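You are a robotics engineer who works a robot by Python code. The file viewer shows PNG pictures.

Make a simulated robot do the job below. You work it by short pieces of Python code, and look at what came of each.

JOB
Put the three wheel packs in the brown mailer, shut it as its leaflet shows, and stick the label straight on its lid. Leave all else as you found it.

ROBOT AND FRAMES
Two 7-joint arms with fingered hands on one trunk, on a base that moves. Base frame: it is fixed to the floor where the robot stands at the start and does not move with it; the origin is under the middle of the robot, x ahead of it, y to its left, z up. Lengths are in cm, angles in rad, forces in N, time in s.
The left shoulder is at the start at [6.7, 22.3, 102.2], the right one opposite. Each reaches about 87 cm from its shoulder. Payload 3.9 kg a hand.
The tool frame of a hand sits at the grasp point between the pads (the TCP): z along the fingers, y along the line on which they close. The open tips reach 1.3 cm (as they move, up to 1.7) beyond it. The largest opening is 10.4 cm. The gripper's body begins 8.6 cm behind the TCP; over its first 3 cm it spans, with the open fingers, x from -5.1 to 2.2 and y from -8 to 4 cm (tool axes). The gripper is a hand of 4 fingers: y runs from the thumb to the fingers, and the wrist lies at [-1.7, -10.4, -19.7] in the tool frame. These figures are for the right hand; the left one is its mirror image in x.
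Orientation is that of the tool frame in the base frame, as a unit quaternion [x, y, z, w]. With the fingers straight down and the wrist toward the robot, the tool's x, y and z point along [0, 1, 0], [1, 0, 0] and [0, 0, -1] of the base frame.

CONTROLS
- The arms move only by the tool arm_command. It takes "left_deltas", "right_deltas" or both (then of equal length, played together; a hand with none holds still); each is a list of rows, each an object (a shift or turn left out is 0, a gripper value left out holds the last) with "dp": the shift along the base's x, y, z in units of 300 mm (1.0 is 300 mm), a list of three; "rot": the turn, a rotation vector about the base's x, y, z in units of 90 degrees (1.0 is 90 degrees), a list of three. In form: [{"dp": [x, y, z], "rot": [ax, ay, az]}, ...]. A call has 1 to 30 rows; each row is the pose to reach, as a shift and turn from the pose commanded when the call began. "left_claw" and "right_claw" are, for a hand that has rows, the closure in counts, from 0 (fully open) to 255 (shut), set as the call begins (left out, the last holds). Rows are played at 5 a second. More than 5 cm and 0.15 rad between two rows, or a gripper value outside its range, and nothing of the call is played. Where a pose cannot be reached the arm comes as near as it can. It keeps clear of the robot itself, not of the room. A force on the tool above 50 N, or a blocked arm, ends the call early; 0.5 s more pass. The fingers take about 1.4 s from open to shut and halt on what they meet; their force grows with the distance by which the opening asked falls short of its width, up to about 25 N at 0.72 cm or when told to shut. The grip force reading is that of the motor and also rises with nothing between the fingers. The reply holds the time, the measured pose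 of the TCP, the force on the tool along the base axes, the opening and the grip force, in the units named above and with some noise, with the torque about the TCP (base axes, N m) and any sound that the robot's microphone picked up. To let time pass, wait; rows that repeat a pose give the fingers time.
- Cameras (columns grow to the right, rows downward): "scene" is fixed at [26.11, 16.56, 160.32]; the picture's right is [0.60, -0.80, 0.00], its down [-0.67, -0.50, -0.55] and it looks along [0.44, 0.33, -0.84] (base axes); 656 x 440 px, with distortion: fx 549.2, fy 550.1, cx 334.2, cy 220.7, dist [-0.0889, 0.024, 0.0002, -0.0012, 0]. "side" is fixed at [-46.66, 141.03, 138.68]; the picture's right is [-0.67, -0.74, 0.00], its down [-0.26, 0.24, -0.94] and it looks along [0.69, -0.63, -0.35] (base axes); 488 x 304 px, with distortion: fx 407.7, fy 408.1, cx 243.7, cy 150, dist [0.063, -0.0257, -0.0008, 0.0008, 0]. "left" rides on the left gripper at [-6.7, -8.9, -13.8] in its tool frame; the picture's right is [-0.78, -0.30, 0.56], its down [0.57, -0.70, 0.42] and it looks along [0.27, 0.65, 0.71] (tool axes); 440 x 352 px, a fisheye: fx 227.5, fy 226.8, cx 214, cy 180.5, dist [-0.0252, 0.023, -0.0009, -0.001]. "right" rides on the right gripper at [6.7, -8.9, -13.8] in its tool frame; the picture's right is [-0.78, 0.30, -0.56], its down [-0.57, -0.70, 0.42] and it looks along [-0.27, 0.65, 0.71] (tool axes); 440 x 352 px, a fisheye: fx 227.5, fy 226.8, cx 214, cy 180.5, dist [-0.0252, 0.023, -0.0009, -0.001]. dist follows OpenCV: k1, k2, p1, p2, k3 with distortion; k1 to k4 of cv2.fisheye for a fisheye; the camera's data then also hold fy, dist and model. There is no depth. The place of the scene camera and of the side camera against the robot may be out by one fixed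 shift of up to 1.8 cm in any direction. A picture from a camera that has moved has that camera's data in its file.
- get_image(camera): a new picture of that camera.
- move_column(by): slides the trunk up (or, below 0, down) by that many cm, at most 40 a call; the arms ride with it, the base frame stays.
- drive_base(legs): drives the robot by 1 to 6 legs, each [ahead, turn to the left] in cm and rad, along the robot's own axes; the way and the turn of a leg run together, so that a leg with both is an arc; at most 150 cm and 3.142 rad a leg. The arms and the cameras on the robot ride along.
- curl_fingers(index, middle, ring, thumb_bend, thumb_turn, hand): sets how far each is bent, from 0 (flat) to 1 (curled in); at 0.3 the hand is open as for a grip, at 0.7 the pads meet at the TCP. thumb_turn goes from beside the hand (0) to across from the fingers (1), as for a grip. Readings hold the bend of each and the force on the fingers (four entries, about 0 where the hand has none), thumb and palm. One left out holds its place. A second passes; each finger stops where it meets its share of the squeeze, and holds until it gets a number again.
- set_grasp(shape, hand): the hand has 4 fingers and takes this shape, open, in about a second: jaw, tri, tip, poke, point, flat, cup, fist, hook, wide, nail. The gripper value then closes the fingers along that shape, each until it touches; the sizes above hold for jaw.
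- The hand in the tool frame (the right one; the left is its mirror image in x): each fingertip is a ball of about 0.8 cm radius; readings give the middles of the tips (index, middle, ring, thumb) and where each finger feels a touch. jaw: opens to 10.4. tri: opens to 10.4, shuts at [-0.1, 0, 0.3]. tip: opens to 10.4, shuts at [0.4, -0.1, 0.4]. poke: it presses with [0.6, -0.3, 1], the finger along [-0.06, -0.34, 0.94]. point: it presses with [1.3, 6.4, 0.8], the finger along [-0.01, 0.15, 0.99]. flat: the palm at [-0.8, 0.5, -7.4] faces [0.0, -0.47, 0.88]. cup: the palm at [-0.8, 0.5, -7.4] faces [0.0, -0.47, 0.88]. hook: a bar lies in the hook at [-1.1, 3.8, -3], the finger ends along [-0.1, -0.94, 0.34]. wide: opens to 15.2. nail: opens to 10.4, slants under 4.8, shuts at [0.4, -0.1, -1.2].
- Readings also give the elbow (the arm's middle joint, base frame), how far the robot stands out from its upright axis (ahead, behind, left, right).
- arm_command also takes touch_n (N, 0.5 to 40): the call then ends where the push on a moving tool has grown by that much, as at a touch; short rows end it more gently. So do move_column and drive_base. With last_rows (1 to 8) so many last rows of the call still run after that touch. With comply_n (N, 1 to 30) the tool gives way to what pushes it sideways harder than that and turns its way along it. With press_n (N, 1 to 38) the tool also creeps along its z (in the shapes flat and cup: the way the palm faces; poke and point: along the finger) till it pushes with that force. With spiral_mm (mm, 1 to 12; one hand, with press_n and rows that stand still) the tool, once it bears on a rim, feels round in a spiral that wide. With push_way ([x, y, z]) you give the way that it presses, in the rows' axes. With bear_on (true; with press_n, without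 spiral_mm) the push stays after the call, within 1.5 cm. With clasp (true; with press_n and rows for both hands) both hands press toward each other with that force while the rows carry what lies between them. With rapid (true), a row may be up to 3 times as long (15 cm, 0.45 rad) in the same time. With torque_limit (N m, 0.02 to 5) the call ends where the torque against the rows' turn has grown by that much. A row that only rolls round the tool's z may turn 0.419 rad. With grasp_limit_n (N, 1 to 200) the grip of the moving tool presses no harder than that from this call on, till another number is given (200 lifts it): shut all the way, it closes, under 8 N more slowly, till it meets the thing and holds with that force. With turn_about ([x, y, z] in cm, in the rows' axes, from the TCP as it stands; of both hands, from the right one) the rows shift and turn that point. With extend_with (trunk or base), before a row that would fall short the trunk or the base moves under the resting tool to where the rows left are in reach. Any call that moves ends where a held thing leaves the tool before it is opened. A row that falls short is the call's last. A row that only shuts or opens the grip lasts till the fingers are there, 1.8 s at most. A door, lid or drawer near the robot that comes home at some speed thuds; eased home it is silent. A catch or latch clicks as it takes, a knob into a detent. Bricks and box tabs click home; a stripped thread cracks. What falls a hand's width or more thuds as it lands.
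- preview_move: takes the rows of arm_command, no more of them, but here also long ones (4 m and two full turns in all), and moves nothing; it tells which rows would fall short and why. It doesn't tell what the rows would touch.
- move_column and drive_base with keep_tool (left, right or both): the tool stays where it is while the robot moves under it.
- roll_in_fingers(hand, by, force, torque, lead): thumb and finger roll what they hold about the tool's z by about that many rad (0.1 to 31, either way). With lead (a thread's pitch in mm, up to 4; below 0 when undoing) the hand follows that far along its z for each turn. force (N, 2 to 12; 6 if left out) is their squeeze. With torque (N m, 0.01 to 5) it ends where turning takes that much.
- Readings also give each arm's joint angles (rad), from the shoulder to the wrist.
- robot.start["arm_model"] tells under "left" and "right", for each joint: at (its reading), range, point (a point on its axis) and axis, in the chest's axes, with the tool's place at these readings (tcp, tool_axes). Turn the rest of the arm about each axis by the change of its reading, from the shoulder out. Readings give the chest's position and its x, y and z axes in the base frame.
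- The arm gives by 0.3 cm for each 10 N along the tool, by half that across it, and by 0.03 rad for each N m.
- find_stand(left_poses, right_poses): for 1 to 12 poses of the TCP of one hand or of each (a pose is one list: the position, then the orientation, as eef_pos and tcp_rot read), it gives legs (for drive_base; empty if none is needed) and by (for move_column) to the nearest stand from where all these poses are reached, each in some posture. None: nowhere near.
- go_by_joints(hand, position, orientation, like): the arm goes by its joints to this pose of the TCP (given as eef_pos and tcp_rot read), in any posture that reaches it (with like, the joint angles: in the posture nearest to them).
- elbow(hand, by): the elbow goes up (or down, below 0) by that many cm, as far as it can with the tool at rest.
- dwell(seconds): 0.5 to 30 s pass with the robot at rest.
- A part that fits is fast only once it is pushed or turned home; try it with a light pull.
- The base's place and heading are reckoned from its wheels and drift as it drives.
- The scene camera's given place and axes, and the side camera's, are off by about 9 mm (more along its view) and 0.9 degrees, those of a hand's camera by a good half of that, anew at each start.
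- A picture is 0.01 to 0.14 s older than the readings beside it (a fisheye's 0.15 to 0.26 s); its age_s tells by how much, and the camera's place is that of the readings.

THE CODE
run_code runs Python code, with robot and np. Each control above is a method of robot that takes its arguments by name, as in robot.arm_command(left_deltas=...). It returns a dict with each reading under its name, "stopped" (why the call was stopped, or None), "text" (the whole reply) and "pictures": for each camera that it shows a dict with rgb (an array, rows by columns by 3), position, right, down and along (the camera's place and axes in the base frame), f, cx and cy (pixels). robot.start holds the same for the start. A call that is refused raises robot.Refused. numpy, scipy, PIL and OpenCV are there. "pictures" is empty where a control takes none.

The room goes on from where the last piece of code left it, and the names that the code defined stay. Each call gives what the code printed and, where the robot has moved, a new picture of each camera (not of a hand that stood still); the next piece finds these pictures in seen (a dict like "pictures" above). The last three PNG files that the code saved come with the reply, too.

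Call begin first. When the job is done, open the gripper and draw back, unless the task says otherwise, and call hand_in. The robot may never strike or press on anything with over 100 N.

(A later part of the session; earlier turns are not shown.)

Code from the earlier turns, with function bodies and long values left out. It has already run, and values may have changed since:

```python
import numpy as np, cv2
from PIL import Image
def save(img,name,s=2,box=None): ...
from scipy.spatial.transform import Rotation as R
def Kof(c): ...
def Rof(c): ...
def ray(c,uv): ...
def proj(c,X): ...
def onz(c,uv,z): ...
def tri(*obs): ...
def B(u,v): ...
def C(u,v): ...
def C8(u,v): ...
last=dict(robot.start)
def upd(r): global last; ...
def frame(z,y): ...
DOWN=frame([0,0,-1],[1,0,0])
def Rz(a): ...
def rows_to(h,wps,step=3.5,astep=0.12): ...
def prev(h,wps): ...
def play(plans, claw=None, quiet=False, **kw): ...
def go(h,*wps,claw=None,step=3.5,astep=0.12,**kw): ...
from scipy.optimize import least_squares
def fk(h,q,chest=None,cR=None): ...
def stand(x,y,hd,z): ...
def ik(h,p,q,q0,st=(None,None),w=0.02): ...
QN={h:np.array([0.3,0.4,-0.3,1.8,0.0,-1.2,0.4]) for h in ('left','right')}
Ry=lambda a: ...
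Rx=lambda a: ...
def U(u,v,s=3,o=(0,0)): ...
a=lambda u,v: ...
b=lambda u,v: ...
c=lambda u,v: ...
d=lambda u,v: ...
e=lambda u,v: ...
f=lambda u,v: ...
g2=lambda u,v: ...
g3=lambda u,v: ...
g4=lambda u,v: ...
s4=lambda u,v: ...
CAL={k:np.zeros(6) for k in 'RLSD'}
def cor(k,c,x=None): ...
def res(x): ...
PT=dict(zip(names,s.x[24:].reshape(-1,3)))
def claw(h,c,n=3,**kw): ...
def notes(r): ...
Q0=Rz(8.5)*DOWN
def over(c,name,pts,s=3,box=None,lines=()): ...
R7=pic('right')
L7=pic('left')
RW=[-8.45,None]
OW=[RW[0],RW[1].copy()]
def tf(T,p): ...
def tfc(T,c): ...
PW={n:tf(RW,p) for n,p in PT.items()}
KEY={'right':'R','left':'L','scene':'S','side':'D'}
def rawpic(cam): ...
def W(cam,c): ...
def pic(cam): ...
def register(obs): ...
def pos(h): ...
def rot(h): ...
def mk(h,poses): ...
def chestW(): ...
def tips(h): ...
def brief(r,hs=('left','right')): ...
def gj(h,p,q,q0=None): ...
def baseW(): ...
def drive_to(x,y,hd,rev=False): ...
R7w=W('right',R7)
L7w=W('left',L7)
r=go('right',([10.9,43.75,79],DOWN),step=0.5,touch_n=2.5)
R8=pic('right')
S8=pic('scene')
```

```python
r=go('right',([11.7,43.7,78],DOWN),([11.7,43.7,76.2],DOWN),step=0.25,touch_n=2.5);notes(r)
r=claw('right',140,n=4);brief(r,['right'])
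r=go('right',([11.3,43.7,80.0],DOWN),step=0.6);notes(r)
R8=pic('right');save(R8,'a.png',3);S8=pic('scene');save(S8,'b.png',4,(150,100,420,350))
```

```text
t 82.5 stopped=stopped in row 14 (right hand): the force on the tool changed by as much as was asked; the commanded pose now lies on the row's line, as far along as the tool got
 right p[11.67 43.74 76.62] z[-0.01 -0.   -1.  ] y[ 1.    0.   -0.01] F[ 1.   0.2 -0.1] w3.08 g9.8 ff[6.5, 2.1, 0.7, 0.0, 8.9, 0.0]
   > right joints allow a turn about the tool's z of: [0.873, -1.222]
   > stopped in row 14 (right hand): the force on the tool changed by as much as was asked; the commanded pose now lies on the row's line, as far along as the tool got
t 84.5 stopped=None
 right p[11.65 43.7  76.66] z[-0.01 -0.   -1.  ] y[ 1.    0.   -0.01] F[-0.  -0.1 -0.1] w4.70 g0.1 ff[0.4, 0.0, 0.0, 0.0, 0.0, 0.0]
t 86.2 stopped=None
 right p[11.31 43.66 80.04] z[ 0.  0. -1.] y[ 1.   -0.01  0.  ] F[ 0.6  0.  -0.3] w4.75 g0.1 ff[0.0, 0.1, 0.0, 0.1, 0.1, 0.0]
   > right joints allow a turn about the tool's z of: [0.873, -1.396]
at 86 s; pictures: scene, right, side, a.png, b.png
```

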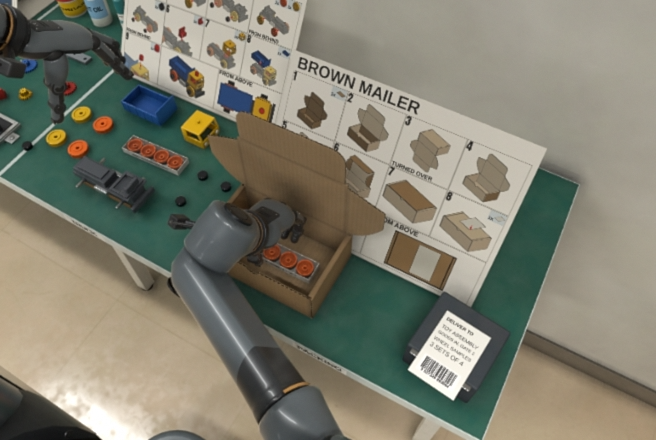

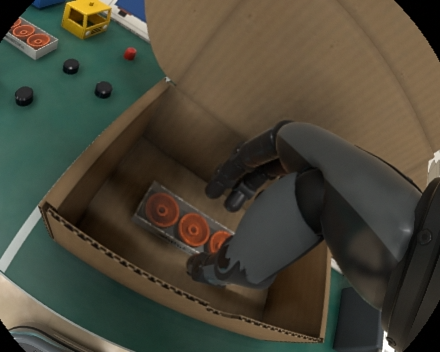

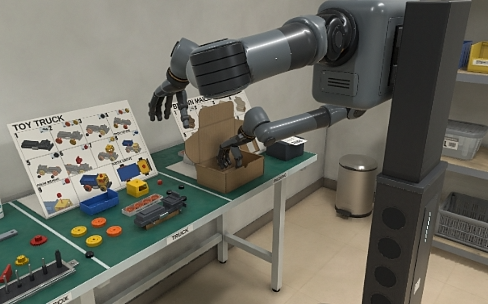

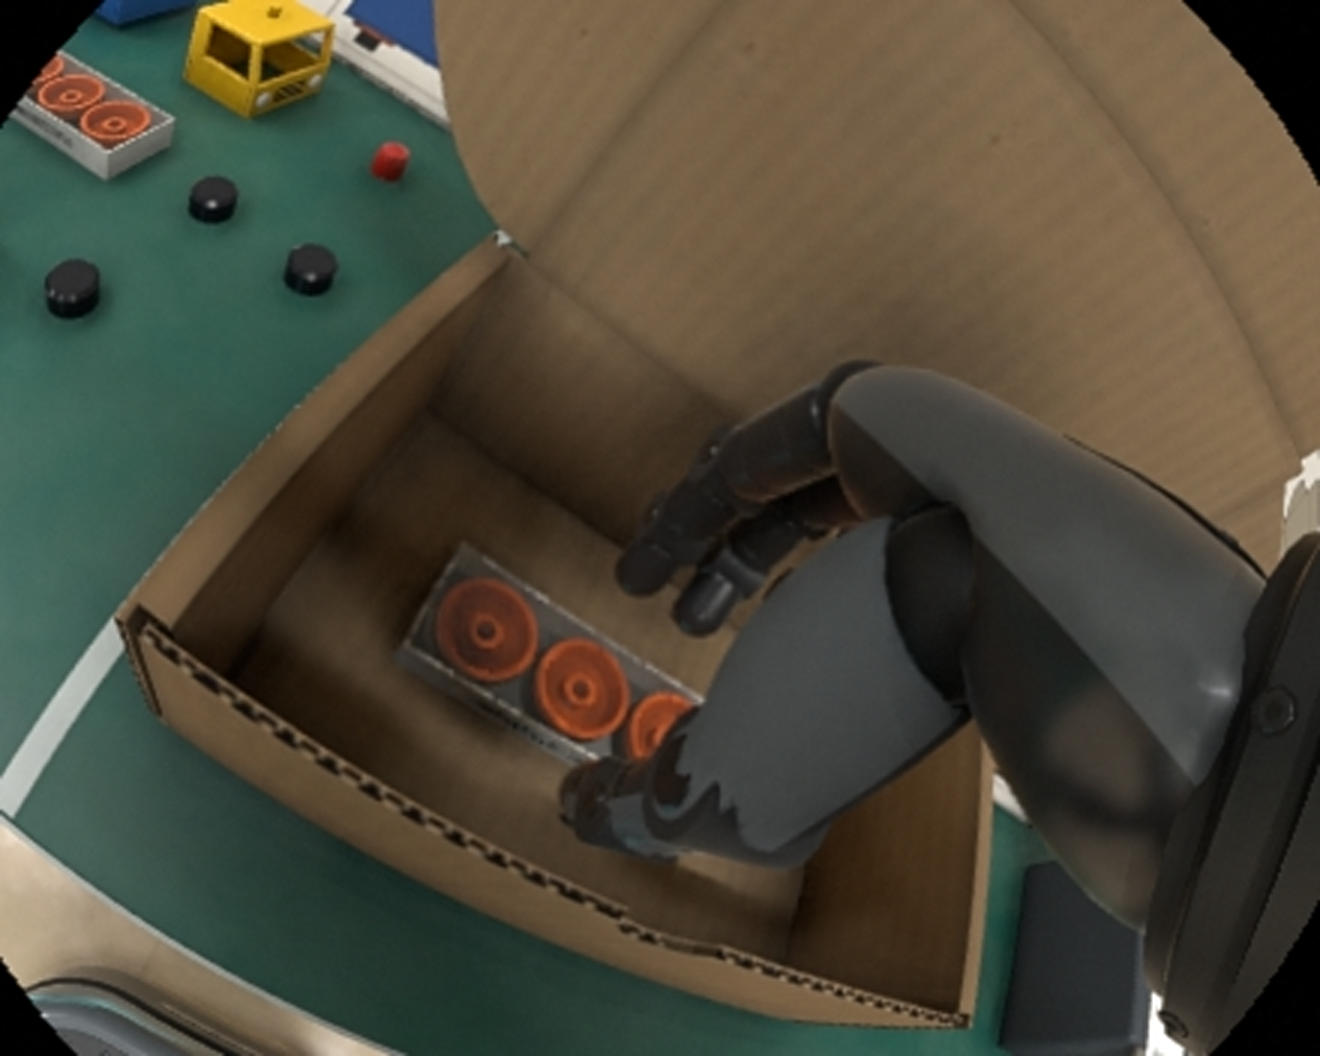

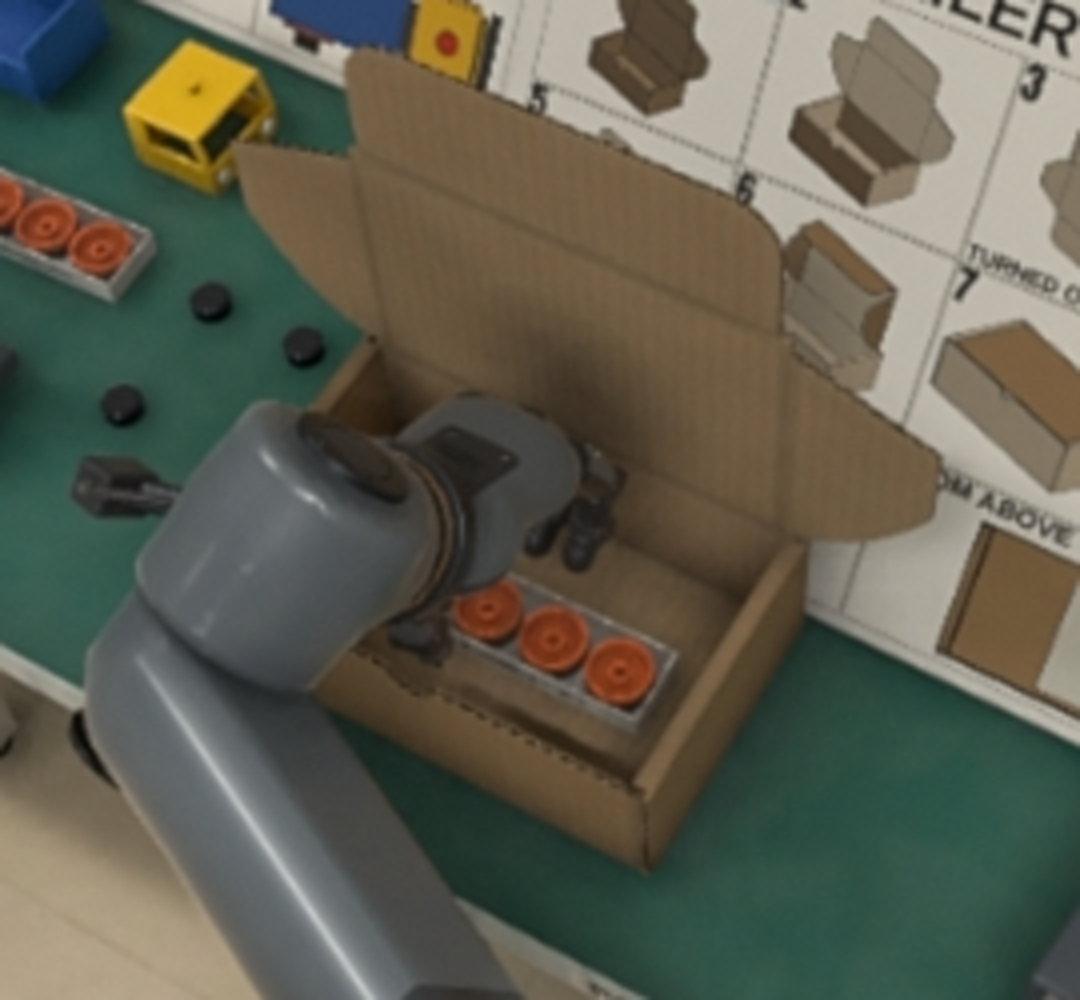

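```python
r=go('right',([11.0,43.7,86],DOWN),([7,40,94],DOWN),([2,20,100],Rz(15)*DOWN),step=2.0);notes(r)
r=go('left',([14,78,92],DOWN),claw=110);notes(r);print(r['left_joint angles'],r['left_elbow'])
L9=pic('left');R9=pic('right');S9=pic('scene');save(L9,'a.png',3);save(S9,'b.png',5,(60,70,300,260))
```

```text
t 90.5 stopped=None
 right p[ 2.03 19.98 99.86] z[ 0.  0. -1.] y[0.96 0.27 0.  ] F[ 0.2  0.2 -1.3] w4.75 g0.1 ff[0.1, 0.0, 0.1, 0.0, 0.1, 0.0]
   > right joints allow a turn about the tool's z of: [0.873, -4.189]
t 92.0 stopped=None
 left p[13.68 78.02 91.93] z[-0.  0. -1.] y[ 1. -0. -0.] F[ 0.  0. -1.] w5.86 g0.1 ff[0.0, 0.0, 0.0, 0.0, 0.1, 0.1]
   > left joints allow a turn about the tool's z of: [3.665, -1.571]
[0.003, 1.236, -0.464, 2.016, 0.579, -0.836, 0.831] [8.91, 93.02, 118.66]
at 92 s; pictures: scene, right, left, side, a.png, b.png
```

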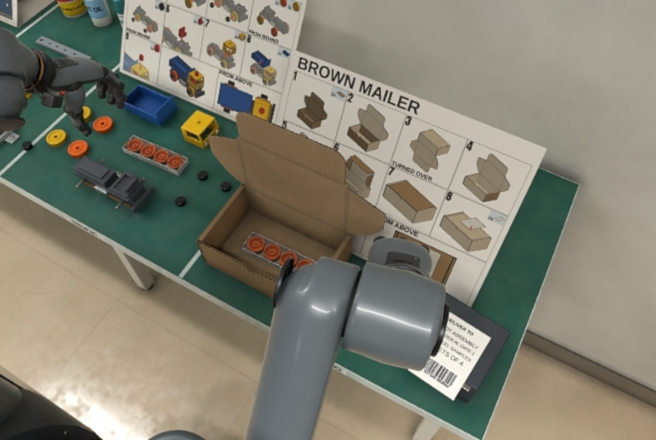

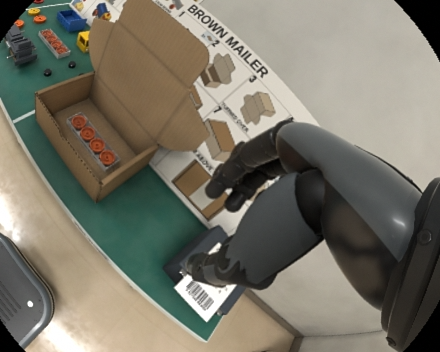

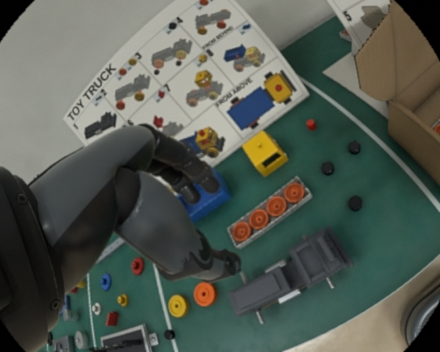

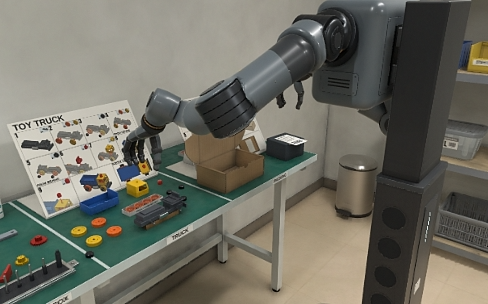

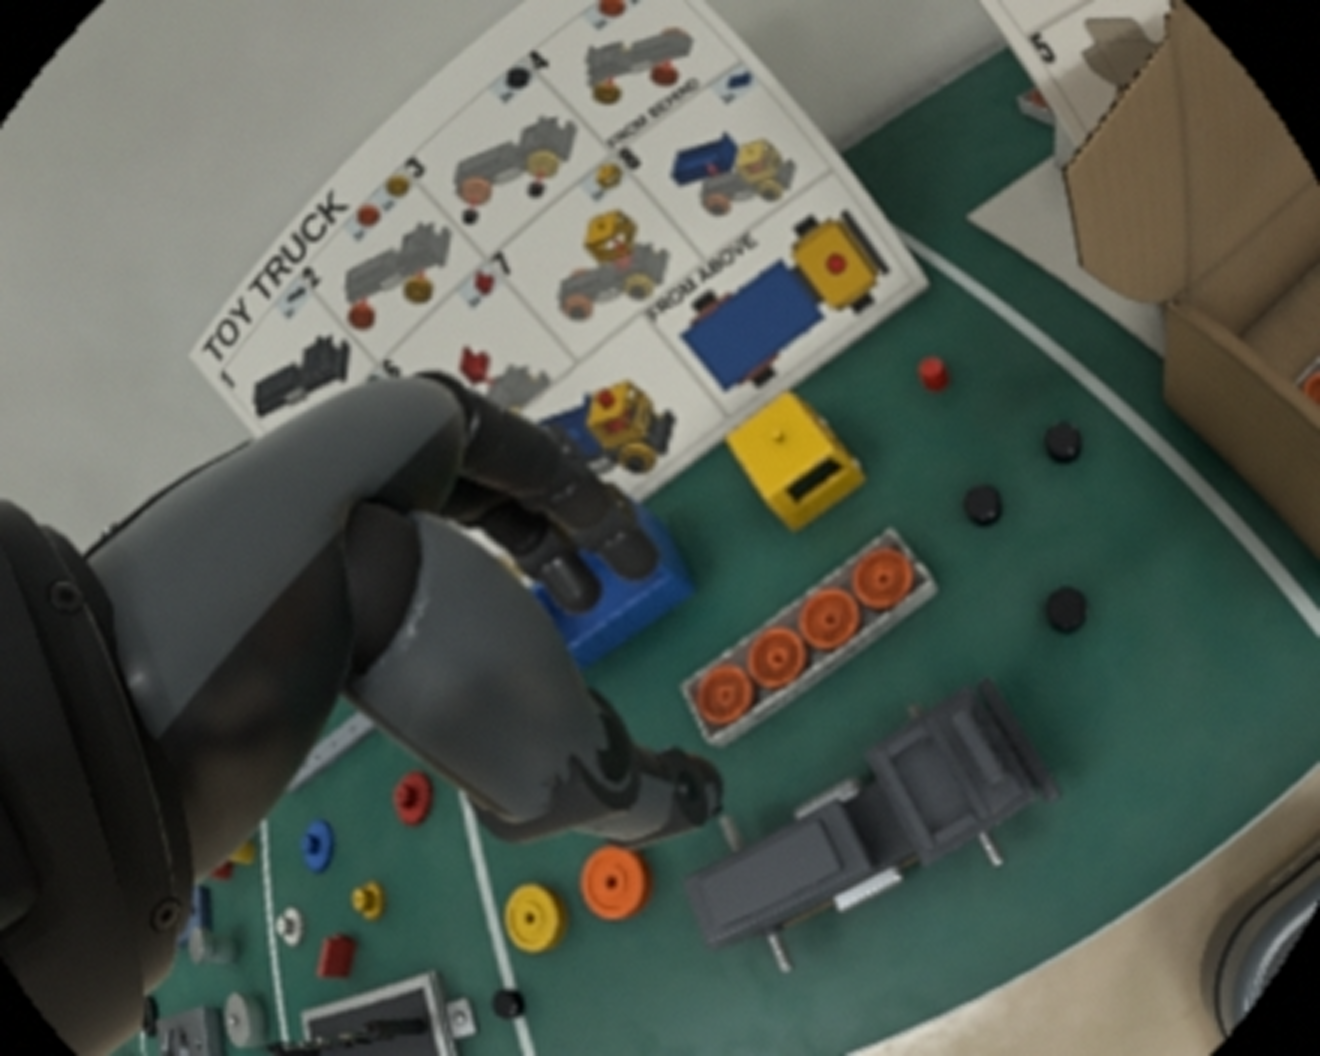

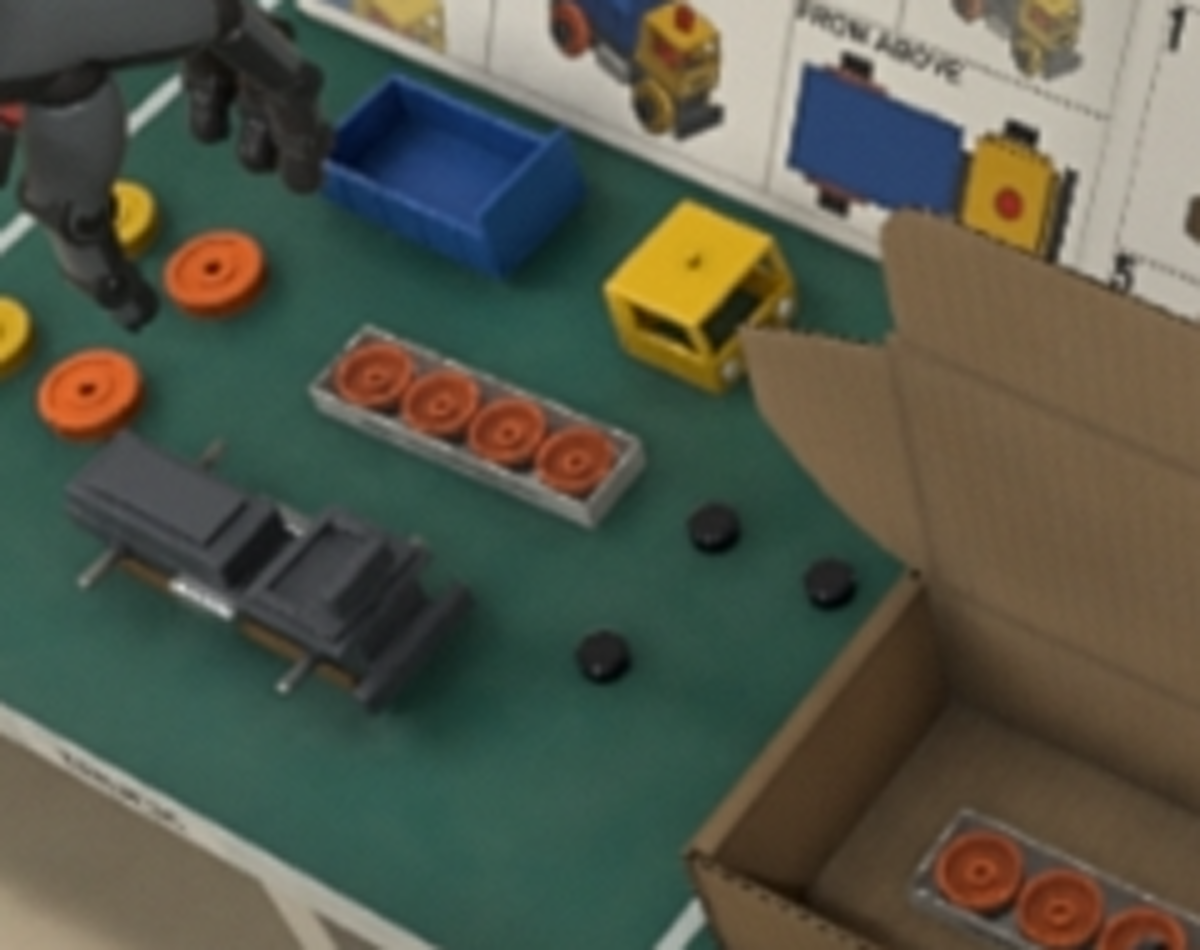

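```python
s_=lambda u,v:(S9,U(u,v,5,(60,70)))
l_=lambda u,v:(L9,U(u,v))
for n,p,q in [('w1',(375,376),(724,695)),('w2',(440,404),(777,658)),('w3',(507,431),(829,619)),('w4',(574,460),(882,578)),
  ('cab top FL',(605,286),(727,441)),('cab top FR',(697,330),(771,509)),('bed FR bottom',(503,279),(692,590)),('axle rear back',(218,445),(722,815)),('axle front back',(419,542),(913,709)),('bumper back',(462,584),(986,681)),('chassis rear back',(128,430),(685,877))]:
    print(n,tri(s_(*p),l_(*q)))
for p in [(724,695),(882,578)]: print(onz(*l_(*p),76.25))
```

```text
w1 (array([19.66, 81.5 , 76.58]), [0.4, 0.4])
w2 (array([19.77, 78.21, 76.57]), [0.39, 0.39])
w3 (array([20.02, 75.03, 76.43]), [0.37, 0.37])
w4 (array([20.16, 71.78, 76.41]), [0.39, 0.39])
cab top FL (array([25.73, 73.11, 82.63]), [1.87, 1.87])
cab top FR (array([30.97, 74.98, 71.95]), [0.55, 0.55])
bed FR bottom (array([26.51, 80.69, 76.2 ]), [0.38, 0.38])
axle rear back (array([13.75, 84.02, 77.14]), [0.6, 0.6])
axle front back (array([13.56, 73.81, 77.25]), [0.34, 0.34])
bumper back (array([12.49, 70.54, 77.97]), [0.36, 0.36])
chassis rear back (array([11.63, 86.24, 78.7 ]), [0.39, 0.39])
[20.27 81.67 76.25]
[20.69 71.78 76.25]
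at 92 s; pictures: none, as the robot has not moved
```

```python
VIEWS=[]
def snap(cams):
    robot.dwell(seconds=0.5)
    for cam in cams:
        r=robot.get_image(camera=cam);upd(r);VIEWS.append((KEY[cam],r['pictures'][cam]))
snap(['left','right','scene'])
LP=[([12,82,95],Rz(30)*DOWN),([10,76,104],Rz(15)*Rx(-15)*DOWN),([6,72,97],Rz(-20)*DOWN),([3,70,105],Rz(-40)*Ry(-5)*DOWN),([4,68,97],Rz(10)*Ry(-20)*DOWN),([4,70,92],Rz(25)*Rx(12)*Ry(-10)*DOWN),([10,80,99],Rz(0)*Ry(10)*DOWN),([14,78,92],DOWN)]
RP=[([3,22,97],Rz(-15)*DOWN),([3,18,106],Rz(0)*Rx(15)*DOWN),([6,15,98],Rz(35)*DOWN),([8,12,106],Rz(55)*Ry(-5)*DOWN),([2,28,98],Rz(0)*Ry(-20)*DOWN),([0,28,92],Rz(-20)*Rx(-12)*Ry(-10)*DOWN),([4,20,99],Rz(20)*Ry(10)*DOWN),([0,12,102],Rz(10)*DOWN)]
for a_,b_ in zip(LP,RP):
    r=play({'left':rows_to('left',[a_]),'right':rows_to('right',[b_])},quiet=True);
    print(r['stopped'],pos('left'),pos('right'));snap(['left','right'])
snap(['scene'])
```

```text
None [12.27 81.77 95.06] [ 2.97 21.9  96.86]
None [ 10.26  77.49 101.71] [  2.99  19.11 103.36]
None [ 6.3  72.01 97.1 ] [ 5.99 14.96 97.97]
None [  3.08  70.04 105.  ] [  8.14  12.02 106.22]
None [ 3.67 68.51 98.99] [  4.19  22.18 101.05]
None [ 4.02 69.28 94.9 ] [ 2.9  24.2  97.55]
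None [ 9.8  80.15 98.96] [ 3.98 20.09 98.93]
None [13.97 78.02 91.94] [  0.47  13.19 101.54]
at 115 s; pictures: scene, right, side
```

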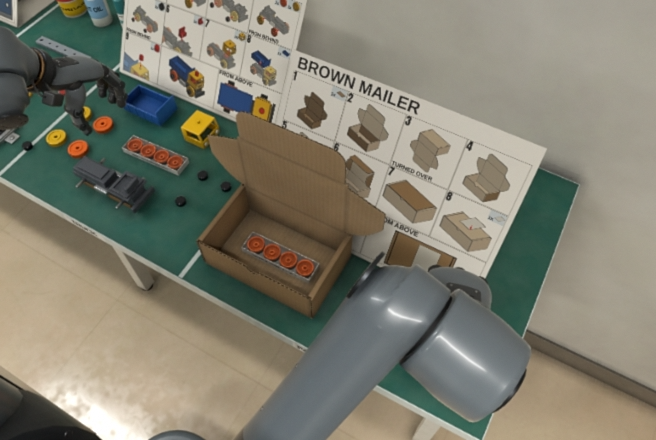

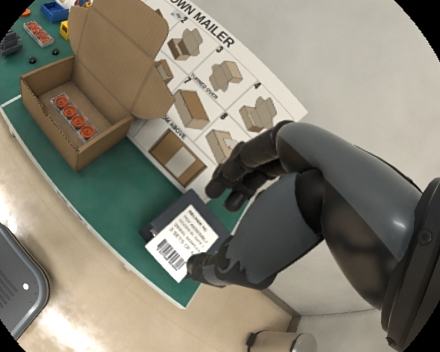

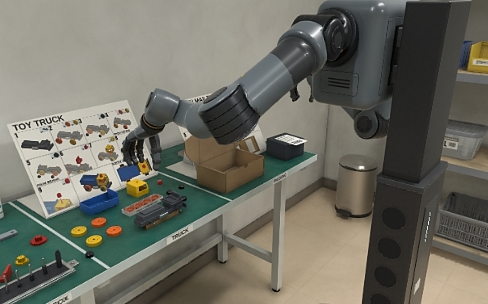

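```python
def rays(c,uv):
    p=np.array(uv,float).reshape(-1,1,2)
    n=cv2.fisheye.undistortPoints(p,Kof(c),np.array(c['dist'],float)) if c['model']=='fisheye' else cv2.undistortPoints(p,Kof(c),np.array(c['dist'],float))
    d=np.c_[n[:,0],np.ones(len(n))];return d/np.linalg.norm(d,axis=1)[:,None]
sift=cv2.SIFT_create(contrastThreshold=0.015)
def feats(k,c):
    g=cv2.resize(cv2.cvtColor(c['rgb'],cv2.COLOR_RGB2GRAY),None,fx=2,fy=2,interpolation=cv2.INTER_CUBIC)
    m=np.full(g.shape,255,np.uint8)
    if k=='R': cv2.fillPoly(m,[2*np.array([[440,150],[285,112],[200,160],[200,230],[165,300],[200,325],[330,270],[380,352],[440,352]])],0)
    if k=='L': cv2.fillPoly(m,[2*np.array([[0,150],[145,115],[228,165],[228,230],[262,300],[230,318],[110,260],[60,352],[0,352]])],0)
    kp,de=sift.detectAndCompute(g,m)
    de=np.sqrt(de/de.sum(1,keepdims=True))
    return rays(c,[( (p.pt[0]-.25+.5)/2-.5,(p.pt[1]-.25+.5)/2-.5) for p in kp]),de.astype(np.float32)
F=[feats(k,c) for k,c in VIEWS];print([len(f_[0]) for f_ in F])
def epi(o1,M1,d1,o2,M2,d2):
    a=d1@M1;b=d2@M2;t=(o2-o1)/np.linalg.norm(o2-o1)
    n1=np.cross(t,a);n2=np.cross(t,b)
    return (n1*b).sum(1)/np.sqrt((n1**2).sum(1)+(n2**2).sum(1))
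def camW(k,c): 
    cc=tfc(OW if k in 'LR' else RW,cor(k,c));return cc['position'],Rof(cc)
bf=cv2.BFMatcher();MM=[]
for i in range(len(VIEWS)):
    for j in range(i+1,len(VIEWS)):
        o1,M1=camW(*VIEWS[i]);o2,M2=camW(*VIEWS[j])
        if np.linalg.norm(o1-o2)<3: continue
        m=[a for a,b in bf.knnMatch(F[i][1],F[j][1],k=2) if a.distance<0.72*b.distance]
        if len(m)<8: continue
        d1=F[i][0][[a.queryIdx for a in m]];d2=F[j][0][[a.trainIdx for a in m]]
        ok=np.abs(epi(o1,M1,d1,o2,M2,d2))<0.025
        if ok.sum()>=12: MM.append((i,j,d1[ok],d2[ok]))
print(len(MM),sum(len(m[2]) for m in MM),{a+b:sum(len(m[2]) for m in MM if sorted([VIEWS[m[0]][0],VIEWS[m[1]][0]])==sorted([a,b])) for a,b in ['LL','RR','LR','LS','RS']})
nv=len(VIEWS)
def cams_of(x):
    out=[]
    for i,(k,c) in enumerate(VIEWS):
        if k=='S': cc=tfc(OW,cor(k,c,x[12:18]))
        else:
            cc=tfc(OW,cor(k,cor(k,c,x[0:6] if k=='R' else x[6:12]),x[18+6*i:24+6*i]))
        out.append((cc['position'],Rof(cc)))
    return out
def resc(x):
    cs=cams_of(x);e=np.concatenate([epi(*cs[i],d1,*cs[j],d2) for i,j,d1,d2 in MM])/0.002
    e=np.sign(e)*np.sqrt(np.log1p(e**2))
    pr=np.r_[np.tile([.4,.4,.4,.007,.007,.007],2),[3,3,3,.03,.03,.03],np.tile([.04,.04,.04,.001,.001,.001],nv)]
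    return np.r_[e,x/pr]
x0=np.r_[CAL['R'],CAL['L'],CAL['S'],np.zeros(6*nv)]
s=least_squares(resc,x0,x_scale=np.tile([1,1,1,.02,.02,.02],3+nv),max_nfev=30)
cs=cams_of(s.x);e=np.concatenate([epi(*cs[i],d1,*cs[j],d2) for i,j,d1,d2 in MM]);print('median px',np.median(np.abs(e))*227)
cov=np.linalg.inv(s.jac.T@s.jac);sg=np.sqrt(np.diag(cov))
for i,k in enumerate('RLS'): print(k,s.x[6*i:6*i+3],np.degrees(s.x[6*i+3:6*i+6]),'+-',sg[6*i:6*i+3],np.degrees(sg[6*i+3:6*i+6]))
print(np.abs(s.x[18:].reshape(-1,6)).max(0)*[1,1,1,57,57,57]);XC=s.x.copy()
```

```text
[1244, 1492, 3656, 1264, 1570, 1475, 1963, 952, 1685, 943, 1858, 1091, 1746, 1131, 1372, 1357, 1539, 1315, 1630, 3600]
147 18393 {'LL': 6655, 'RR': 5492, 'LR': 1075, 'LS': 2639, 'RS': 2532}
median px 0.09632599567421316
R [0.29 0.1  0.64] [-0.02 -0.21 -0.21] +- [0.06 0.05 0.07] [0.05 0.05 0.05]
L [-0.02  0.27 -0.41] [-0.4  -0.16 -0.1 ] +- [0.06 0.05 0.06] [0.05 0.05 0.05]
S [ 0.37  1.99 -1.02] [ 0.29 -0.43  0.57] +- [0.09 0.09 0.12] [0.05 0.06 0.06]
[0.13 0.06 0.08 0.12 0.08 0.09]
at 115 s; pictures: none, as the robot has not moved
```

```python
CAL['R']=XC[0:6];CAL['L']=XC[6:12]
SW=tfc(OW,cor('S',VIEWS[-1][1],XC[12:18]));SW={k:v for k,v in SW.items() if k!='rgb'}
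def pic(cam):
    r=robot.get_image(camera=cam);upd(r);c=r['pictures'][cam]
    if cam=='scene': return dict(SW,rgb=c['rgb'])
    c=cor(KEY[cam],c);o=W(cam,c);o['raw']=c;return o
MP=[];MD=[]
for i in range(nv):
    best={}
    for j in range(nv):
        if i==j or np.linalg.norm(cs[i][0]-cs[j][0])<3: continue
        m=[a for a,b in bf.knnMatch(F[i][1],F[j][1],k=2) if a.distance<0.72*b.distance]
        if not m: continue
        qi=[a.queryIdx for a in m];d1=F[i][0][qi];d2=F[j][0][[a.trainIdx for a in m]]
        ok=np.abs(epi(*cs[i],d1,*cs[j],d2))<0.002
        for q_,b_,o_ in zip(qi,d2@cs[j][1],ok):
            if o_: best.setdefault(q_,[]).append((cs[j][0],b_))
    for q_,L in best.items():
        if len(L)<2: continue
        L=L+[(cs[i][0],F[i][0][q_]@cs[i][1])]
        Ms=[np.eye(3)-np.outer(d_,d_) for o_,d_ in L];A=sum(Ms);X=np.linalg.solve(A,sum(M@o_ for M,(o_,d_) in zip(Ms,L)))
        if np.linalg.eigvalsh(A)[0]<0.02 or max(np.linalg.norm(M@(X-o_)) for M,(o_,d_) in zip(Ms,L))>0.15: continue
        if X[2]<72 or X[2]>106 or X[0]<-1 or X[0]>57: continue
        if X[0]<19 and 24<X[1]<61 and X[2]>75.3: continue
        MP.append(X);MD.append(F[i][1][q_])
MP=np.array(MP);MD=np.array(MD);print(len(MP))
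def autoreg(cams=('left','right'),apply=True):
    obs=[]
    for cam in cams:
        c=pic(cam)['raw'];d,de=feats(KEY[cam],c)
        m=[a[0] for a in bf.knnMatch(de,MD,k=1) if a[0].distance<0.35]
        obs.append((c,d[[a.queryIdx for a in m]]@Rof(c),MP[[a.trainIdx for a in m]]))
    def f(x,sel=None):
        o=[]
        for c,d,X in obs:
            T=(x[0],np.array([x[1],x[2],0]));v=X-tf(T,c['position']);v/=np.linalg.norm(v,axis=1)[:,None]
            o.append((v-Rz(x[0]).apply(d))*227)
        o=np.concatenate(o);return o if sel is None else o[sel].ravel()
    x=np.array([OW[0],OW[1][0],OW[1][1]])
    for th in (30,10,3,1.5):
        sel=np.linalg.norm(f(x),axis=1)<th
        x=least_squares(f,x,args=(sel,),loss='cauchy',f_scale=th/4).x
    b0=baseW();print('autoreg',x,'inliers',sel.sum(),'of',len(sel),'rms',f(x,sel).std().round(2))
    if apply and sel.sum()>15: OW[0]=x[0];OW[1]=np.array([x[1],x[2],0])
    print('base',np.array(b0),'->',np.array(baseW()))
autoreg()
L9=pic('left');S9=pic('scene');R9=pic('right')
for n,p,q in [('w1',(375,376),(724,695)),('w4',(574,460),(882,578))]: print(n,tri((S9,U(*p,5,(60,70))),(L9,U(*q))))
over(L9,'a.png',{'w1':[19.66,81.5,76.4],'w4':[20.16,71.8,76.4]},4,(200,130,380,310))
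over(S9,'b.png',PW,2)
```

```text
6075
autoreg [ -8.59 -51.53   0.87] inliers 807 of 889 rms 0.23
base [-38.97  42.56  -0.49] -> [-38.93  42.27  -0.39]
w1 (array([19.85, 81.31, 76.09]), [0.16, 0.16])
w4 (array([20.32, 71.47, 76.14]), [0.23, 0.23])
at 115 s; pictures: a.png, b.png
```

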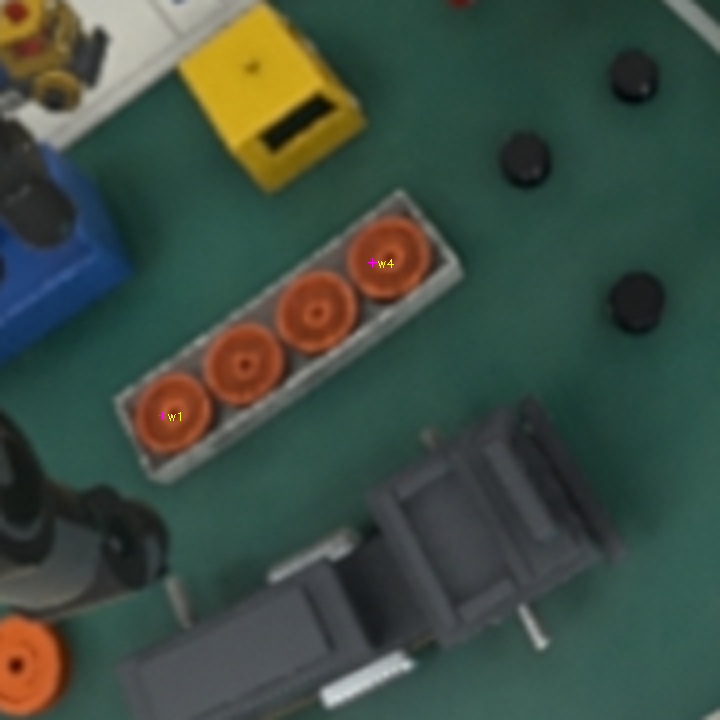

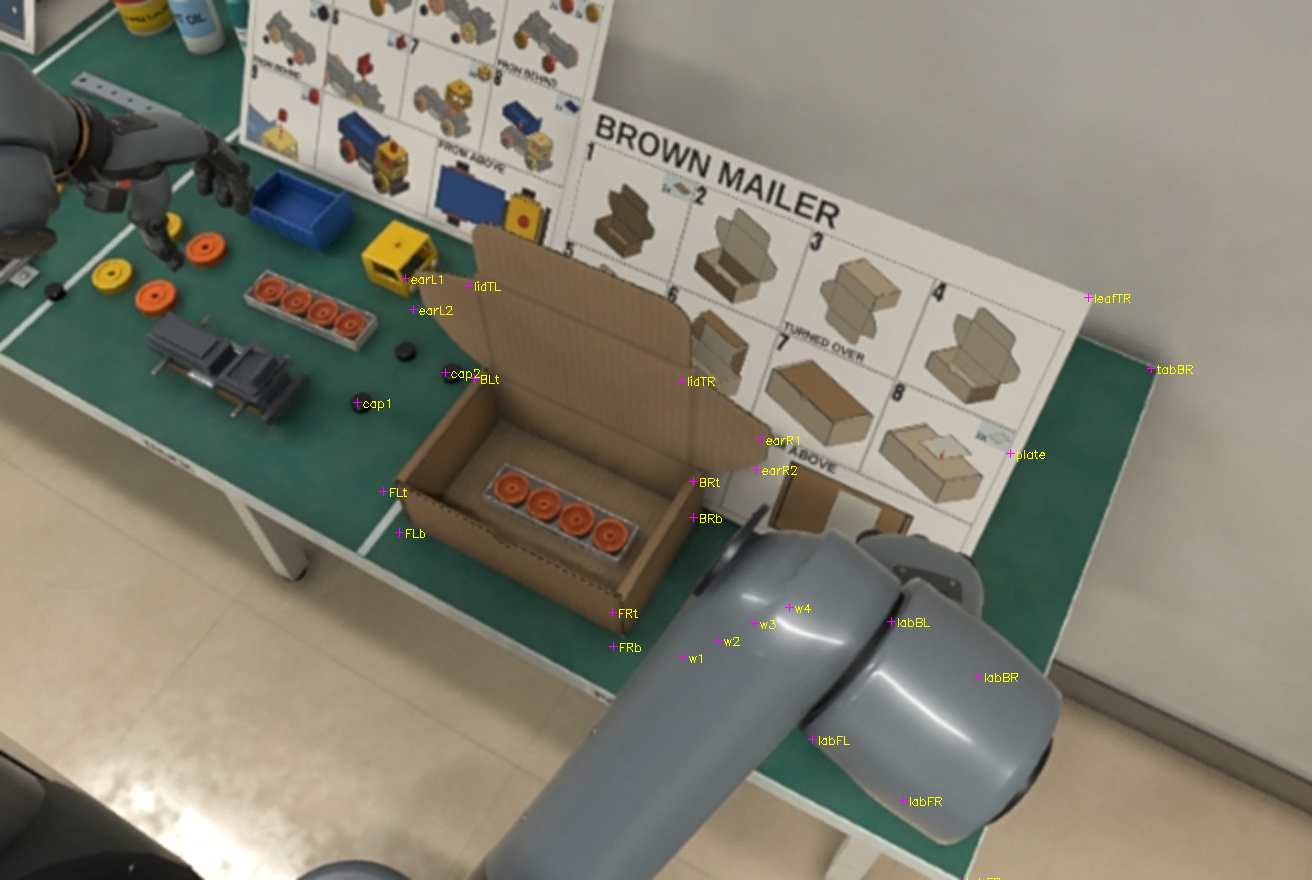

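```python
def avgreg(n=3,cams=('left','right')):
    xs=[]
    for i in range(n): autoreg(cams);xs.append([OW[0],OW[1][0],OW[1][1]])
    m=np.mean(xs,0);OW[0]=m[0];OW[1]=np.array([m[1],m[2],0]);print('avg',m)
avgreg()
s_=lambda u,v:(S9,U(u,v,5,(60,70)));l_=lambda u,v:(L9,U(u,v,4,(200,130)))
print(tri(s_(716,392),l_(272,192)),tri(s_(697,330),l_(248,128)),tri(s_(605,286),l_(178,68)))
Q2=Rz(2.7)*DOWN
r=go('left',([19.8,75.6,84],Q2),claw=125,step=2);notes(r)
r=go('left',([19.8,75.6,79.5],Q2),step=.5,touch_n=2);notes(r)
L10=pic('left');save(L10,'a.png',3);save(pic('side'),'b.png',6,(80,120,240,240))
```

```text
autoreg [ -8.59 -51.53   0.87] inliers 805 of 892 rms 0.22
base [-38.93  42.27  -0.39] -> [-38.93  42.27  -0.39]
autoreg [ -8.59 -51.53   0.87] inliers 808 of 908 rms 0.21
base [-38.93  42.27  -0.39] -> [-38.93  42.27  -0.39]
autoreg [ -8.59 -51.53   0.87] inliers 790 of 874 rms 0.22
base [-38.93  42.27  -0.39] -> [-38.93  42.28  -0.4 ]
avg [ -8.59 -51.53   0.87]
(array([30.88, 74.19, 67.93]), [0.29, 0.29]) (array([29.81, 72.97, 74.1 ]), [0.55, 0.55]) (array([25.99, 72.85, 82.14]), [1.65, 1.65])
t 116.7 stopped=None
 left p[19.93 75.64 84.02] z[-0.  0. -1.] y[ 1.    0.05 -0.  ] F[0.5 0.7 0. ] w5.28 g0.0 ff[0.1, 0.0, 0.0, 0.0, 0.0, 0.0]
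   > left joints allow a turn about the tool's z of: [1.92, -2.443]
t 119.8 stopped=None
 left p[19.83 75.42 79.48] z[-0. -0. -1.] y[ 1.    0.05 -0.  ] F[ 0.1 -0.2  0.6] w5.28 g0.1 ff[0.1, 0.0, 0.0, 0.1, 0.0, 0.1]
   > left joints allow a turn about the tool's z of: [0.524, -2.269]
at 120 s; pictures: scene, left, side, a.png, b.png
```

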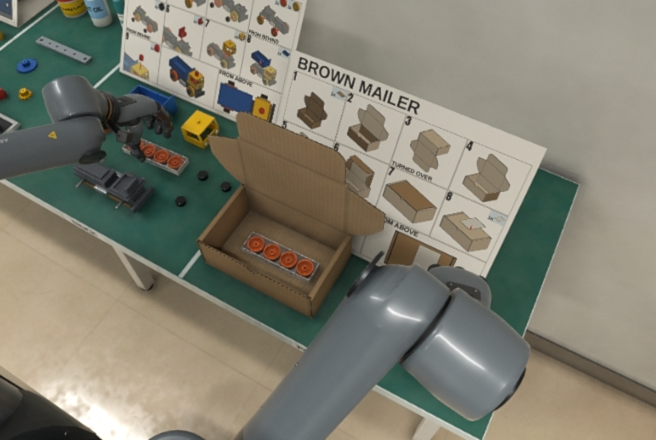

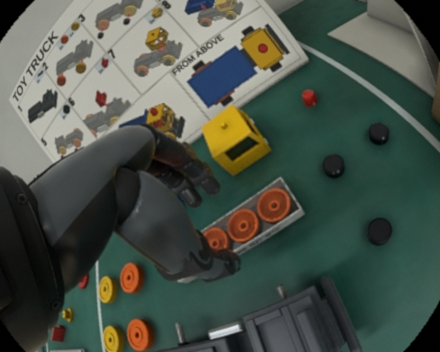

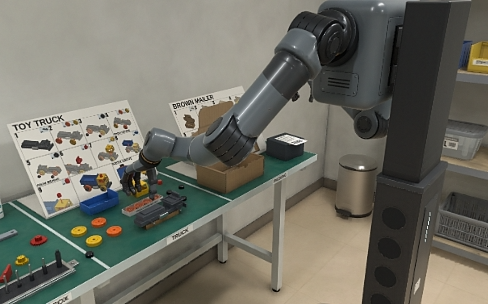

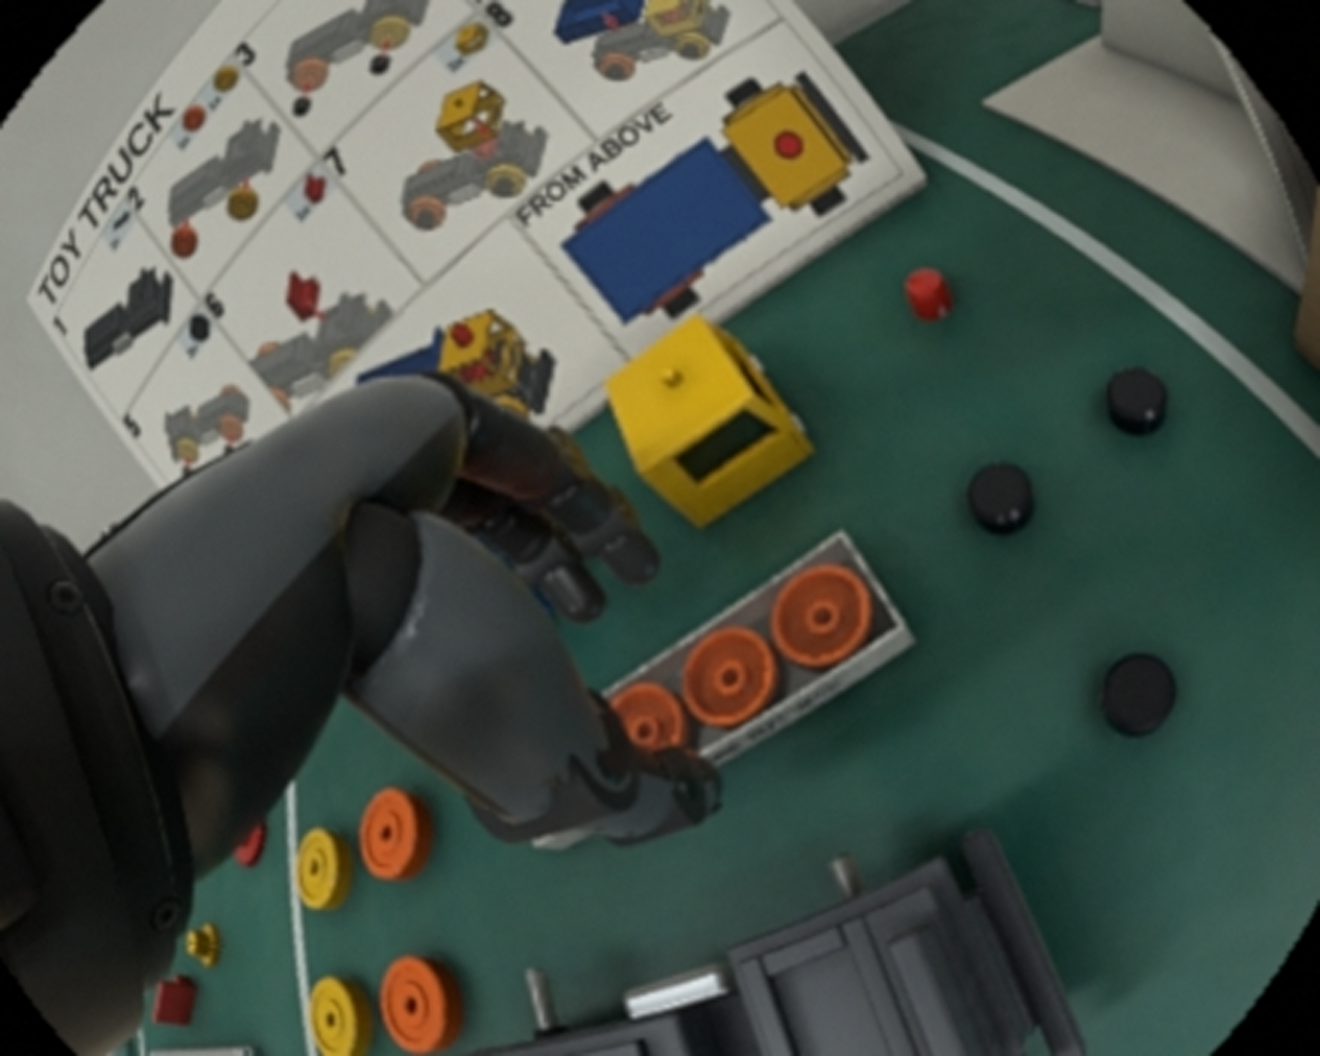

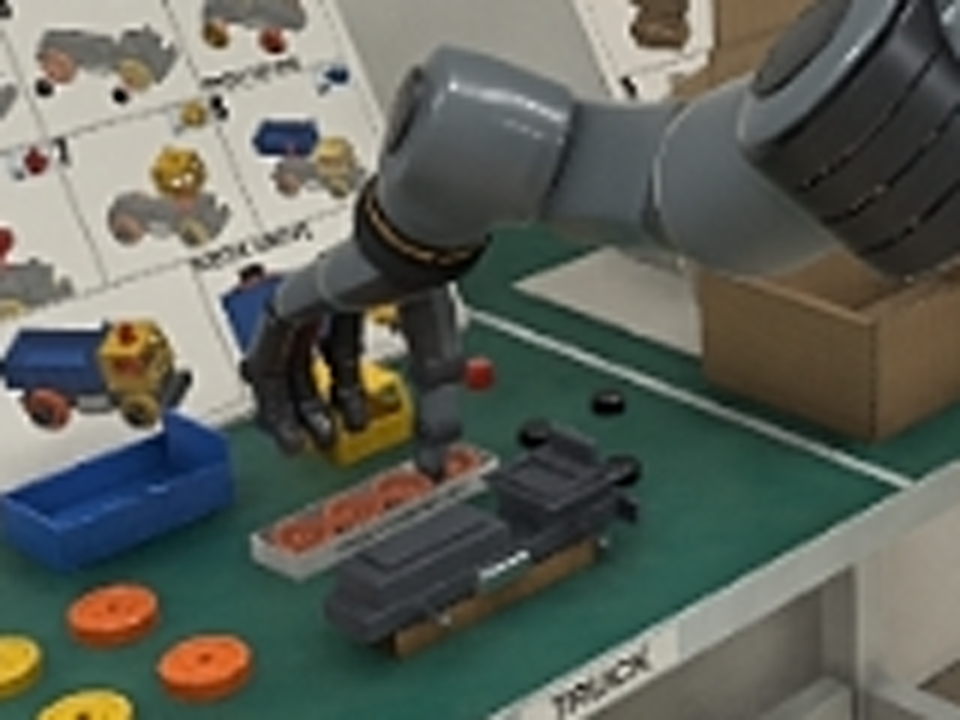

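```python
print(onz(L10,U(821,616),76.15),onz(L10,U(729,677),76.15),onz(L10,U(701,526),75),onz(L10,U(812,451),75))
r=go('left',([19.95,75.5,76.0],Q2),step=.25,touch_n=2.5);notes(r)
z=pos('left')[2];go('left',([19.95,75.5,max(z+0.1,76.35)],Q2),quiet=True)
r=claw('left',255,n=5,grasp_limit_n=10);brief(r,['left']);print(r['left_fingertips'])
r=go('left',([19.9,75.5,80],Q2),([18,75,87],Q2),step=1.0);notes(r)
L11=pic('left');save(L11,'a.png',3)
```

```text
[20.   71.09 76.15] [19.85 74.37 76.15] [26.31 73.6  75.  ] [26.3  68.78 75.  ]
t 123.3 stopped=stopped in row 14 (left hand): the force on the tool changed by as much as was asked; the commanded pose now lies on the row's line, as far along as the tool got
 left p[19.83 75.62 76.22] z[-0. -0. -1.] y[ 1.    0.05 -0.  ] F[0.4 0.6 1.2] w5.28 g0.0 ff[0.1, 0.4, 0.0, 0.0, 0.1, 0.0]
   > left joints allow a turn about the tool's z of: [0.524, -1.92]
   > stopped in row 14 (left hand): the force on the tool changed by as much as was asked; the commanded pose now lies on the row's line, as far along as the tool got
t 125.8 stopped=None
 left p[20.   75.52 76.33] z[ 0.01  0.   -1.  ] y[1.   0.05 0.01] F[ 0.4 -0.7  0.2] w3.24 g9.9 ff[5.7, 2.6, 2.0, 0.0, 10.1, 0.0]
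[[-0.92, 2.15, 0.4], [1.08, 2.33, 0.32], [3.13, 2.2, 0.14], [0.05, -2.65, 0.3]]
t 128.7 stopped=None
 left p[18.02 75.05 87.03] z[ 0.  0. -1.] y[1.   0.05 0.  ] F[ 0.  -0.5 -1.6] w3.28 g10.4 ff[5.4, 2.7, 2.3, 0.0, 10.6, 0.1]
   > left joints allow a turn about the tool's z of: [3.316, -2.967]
at 129 s; pictures: scene, left, side, a.png
```

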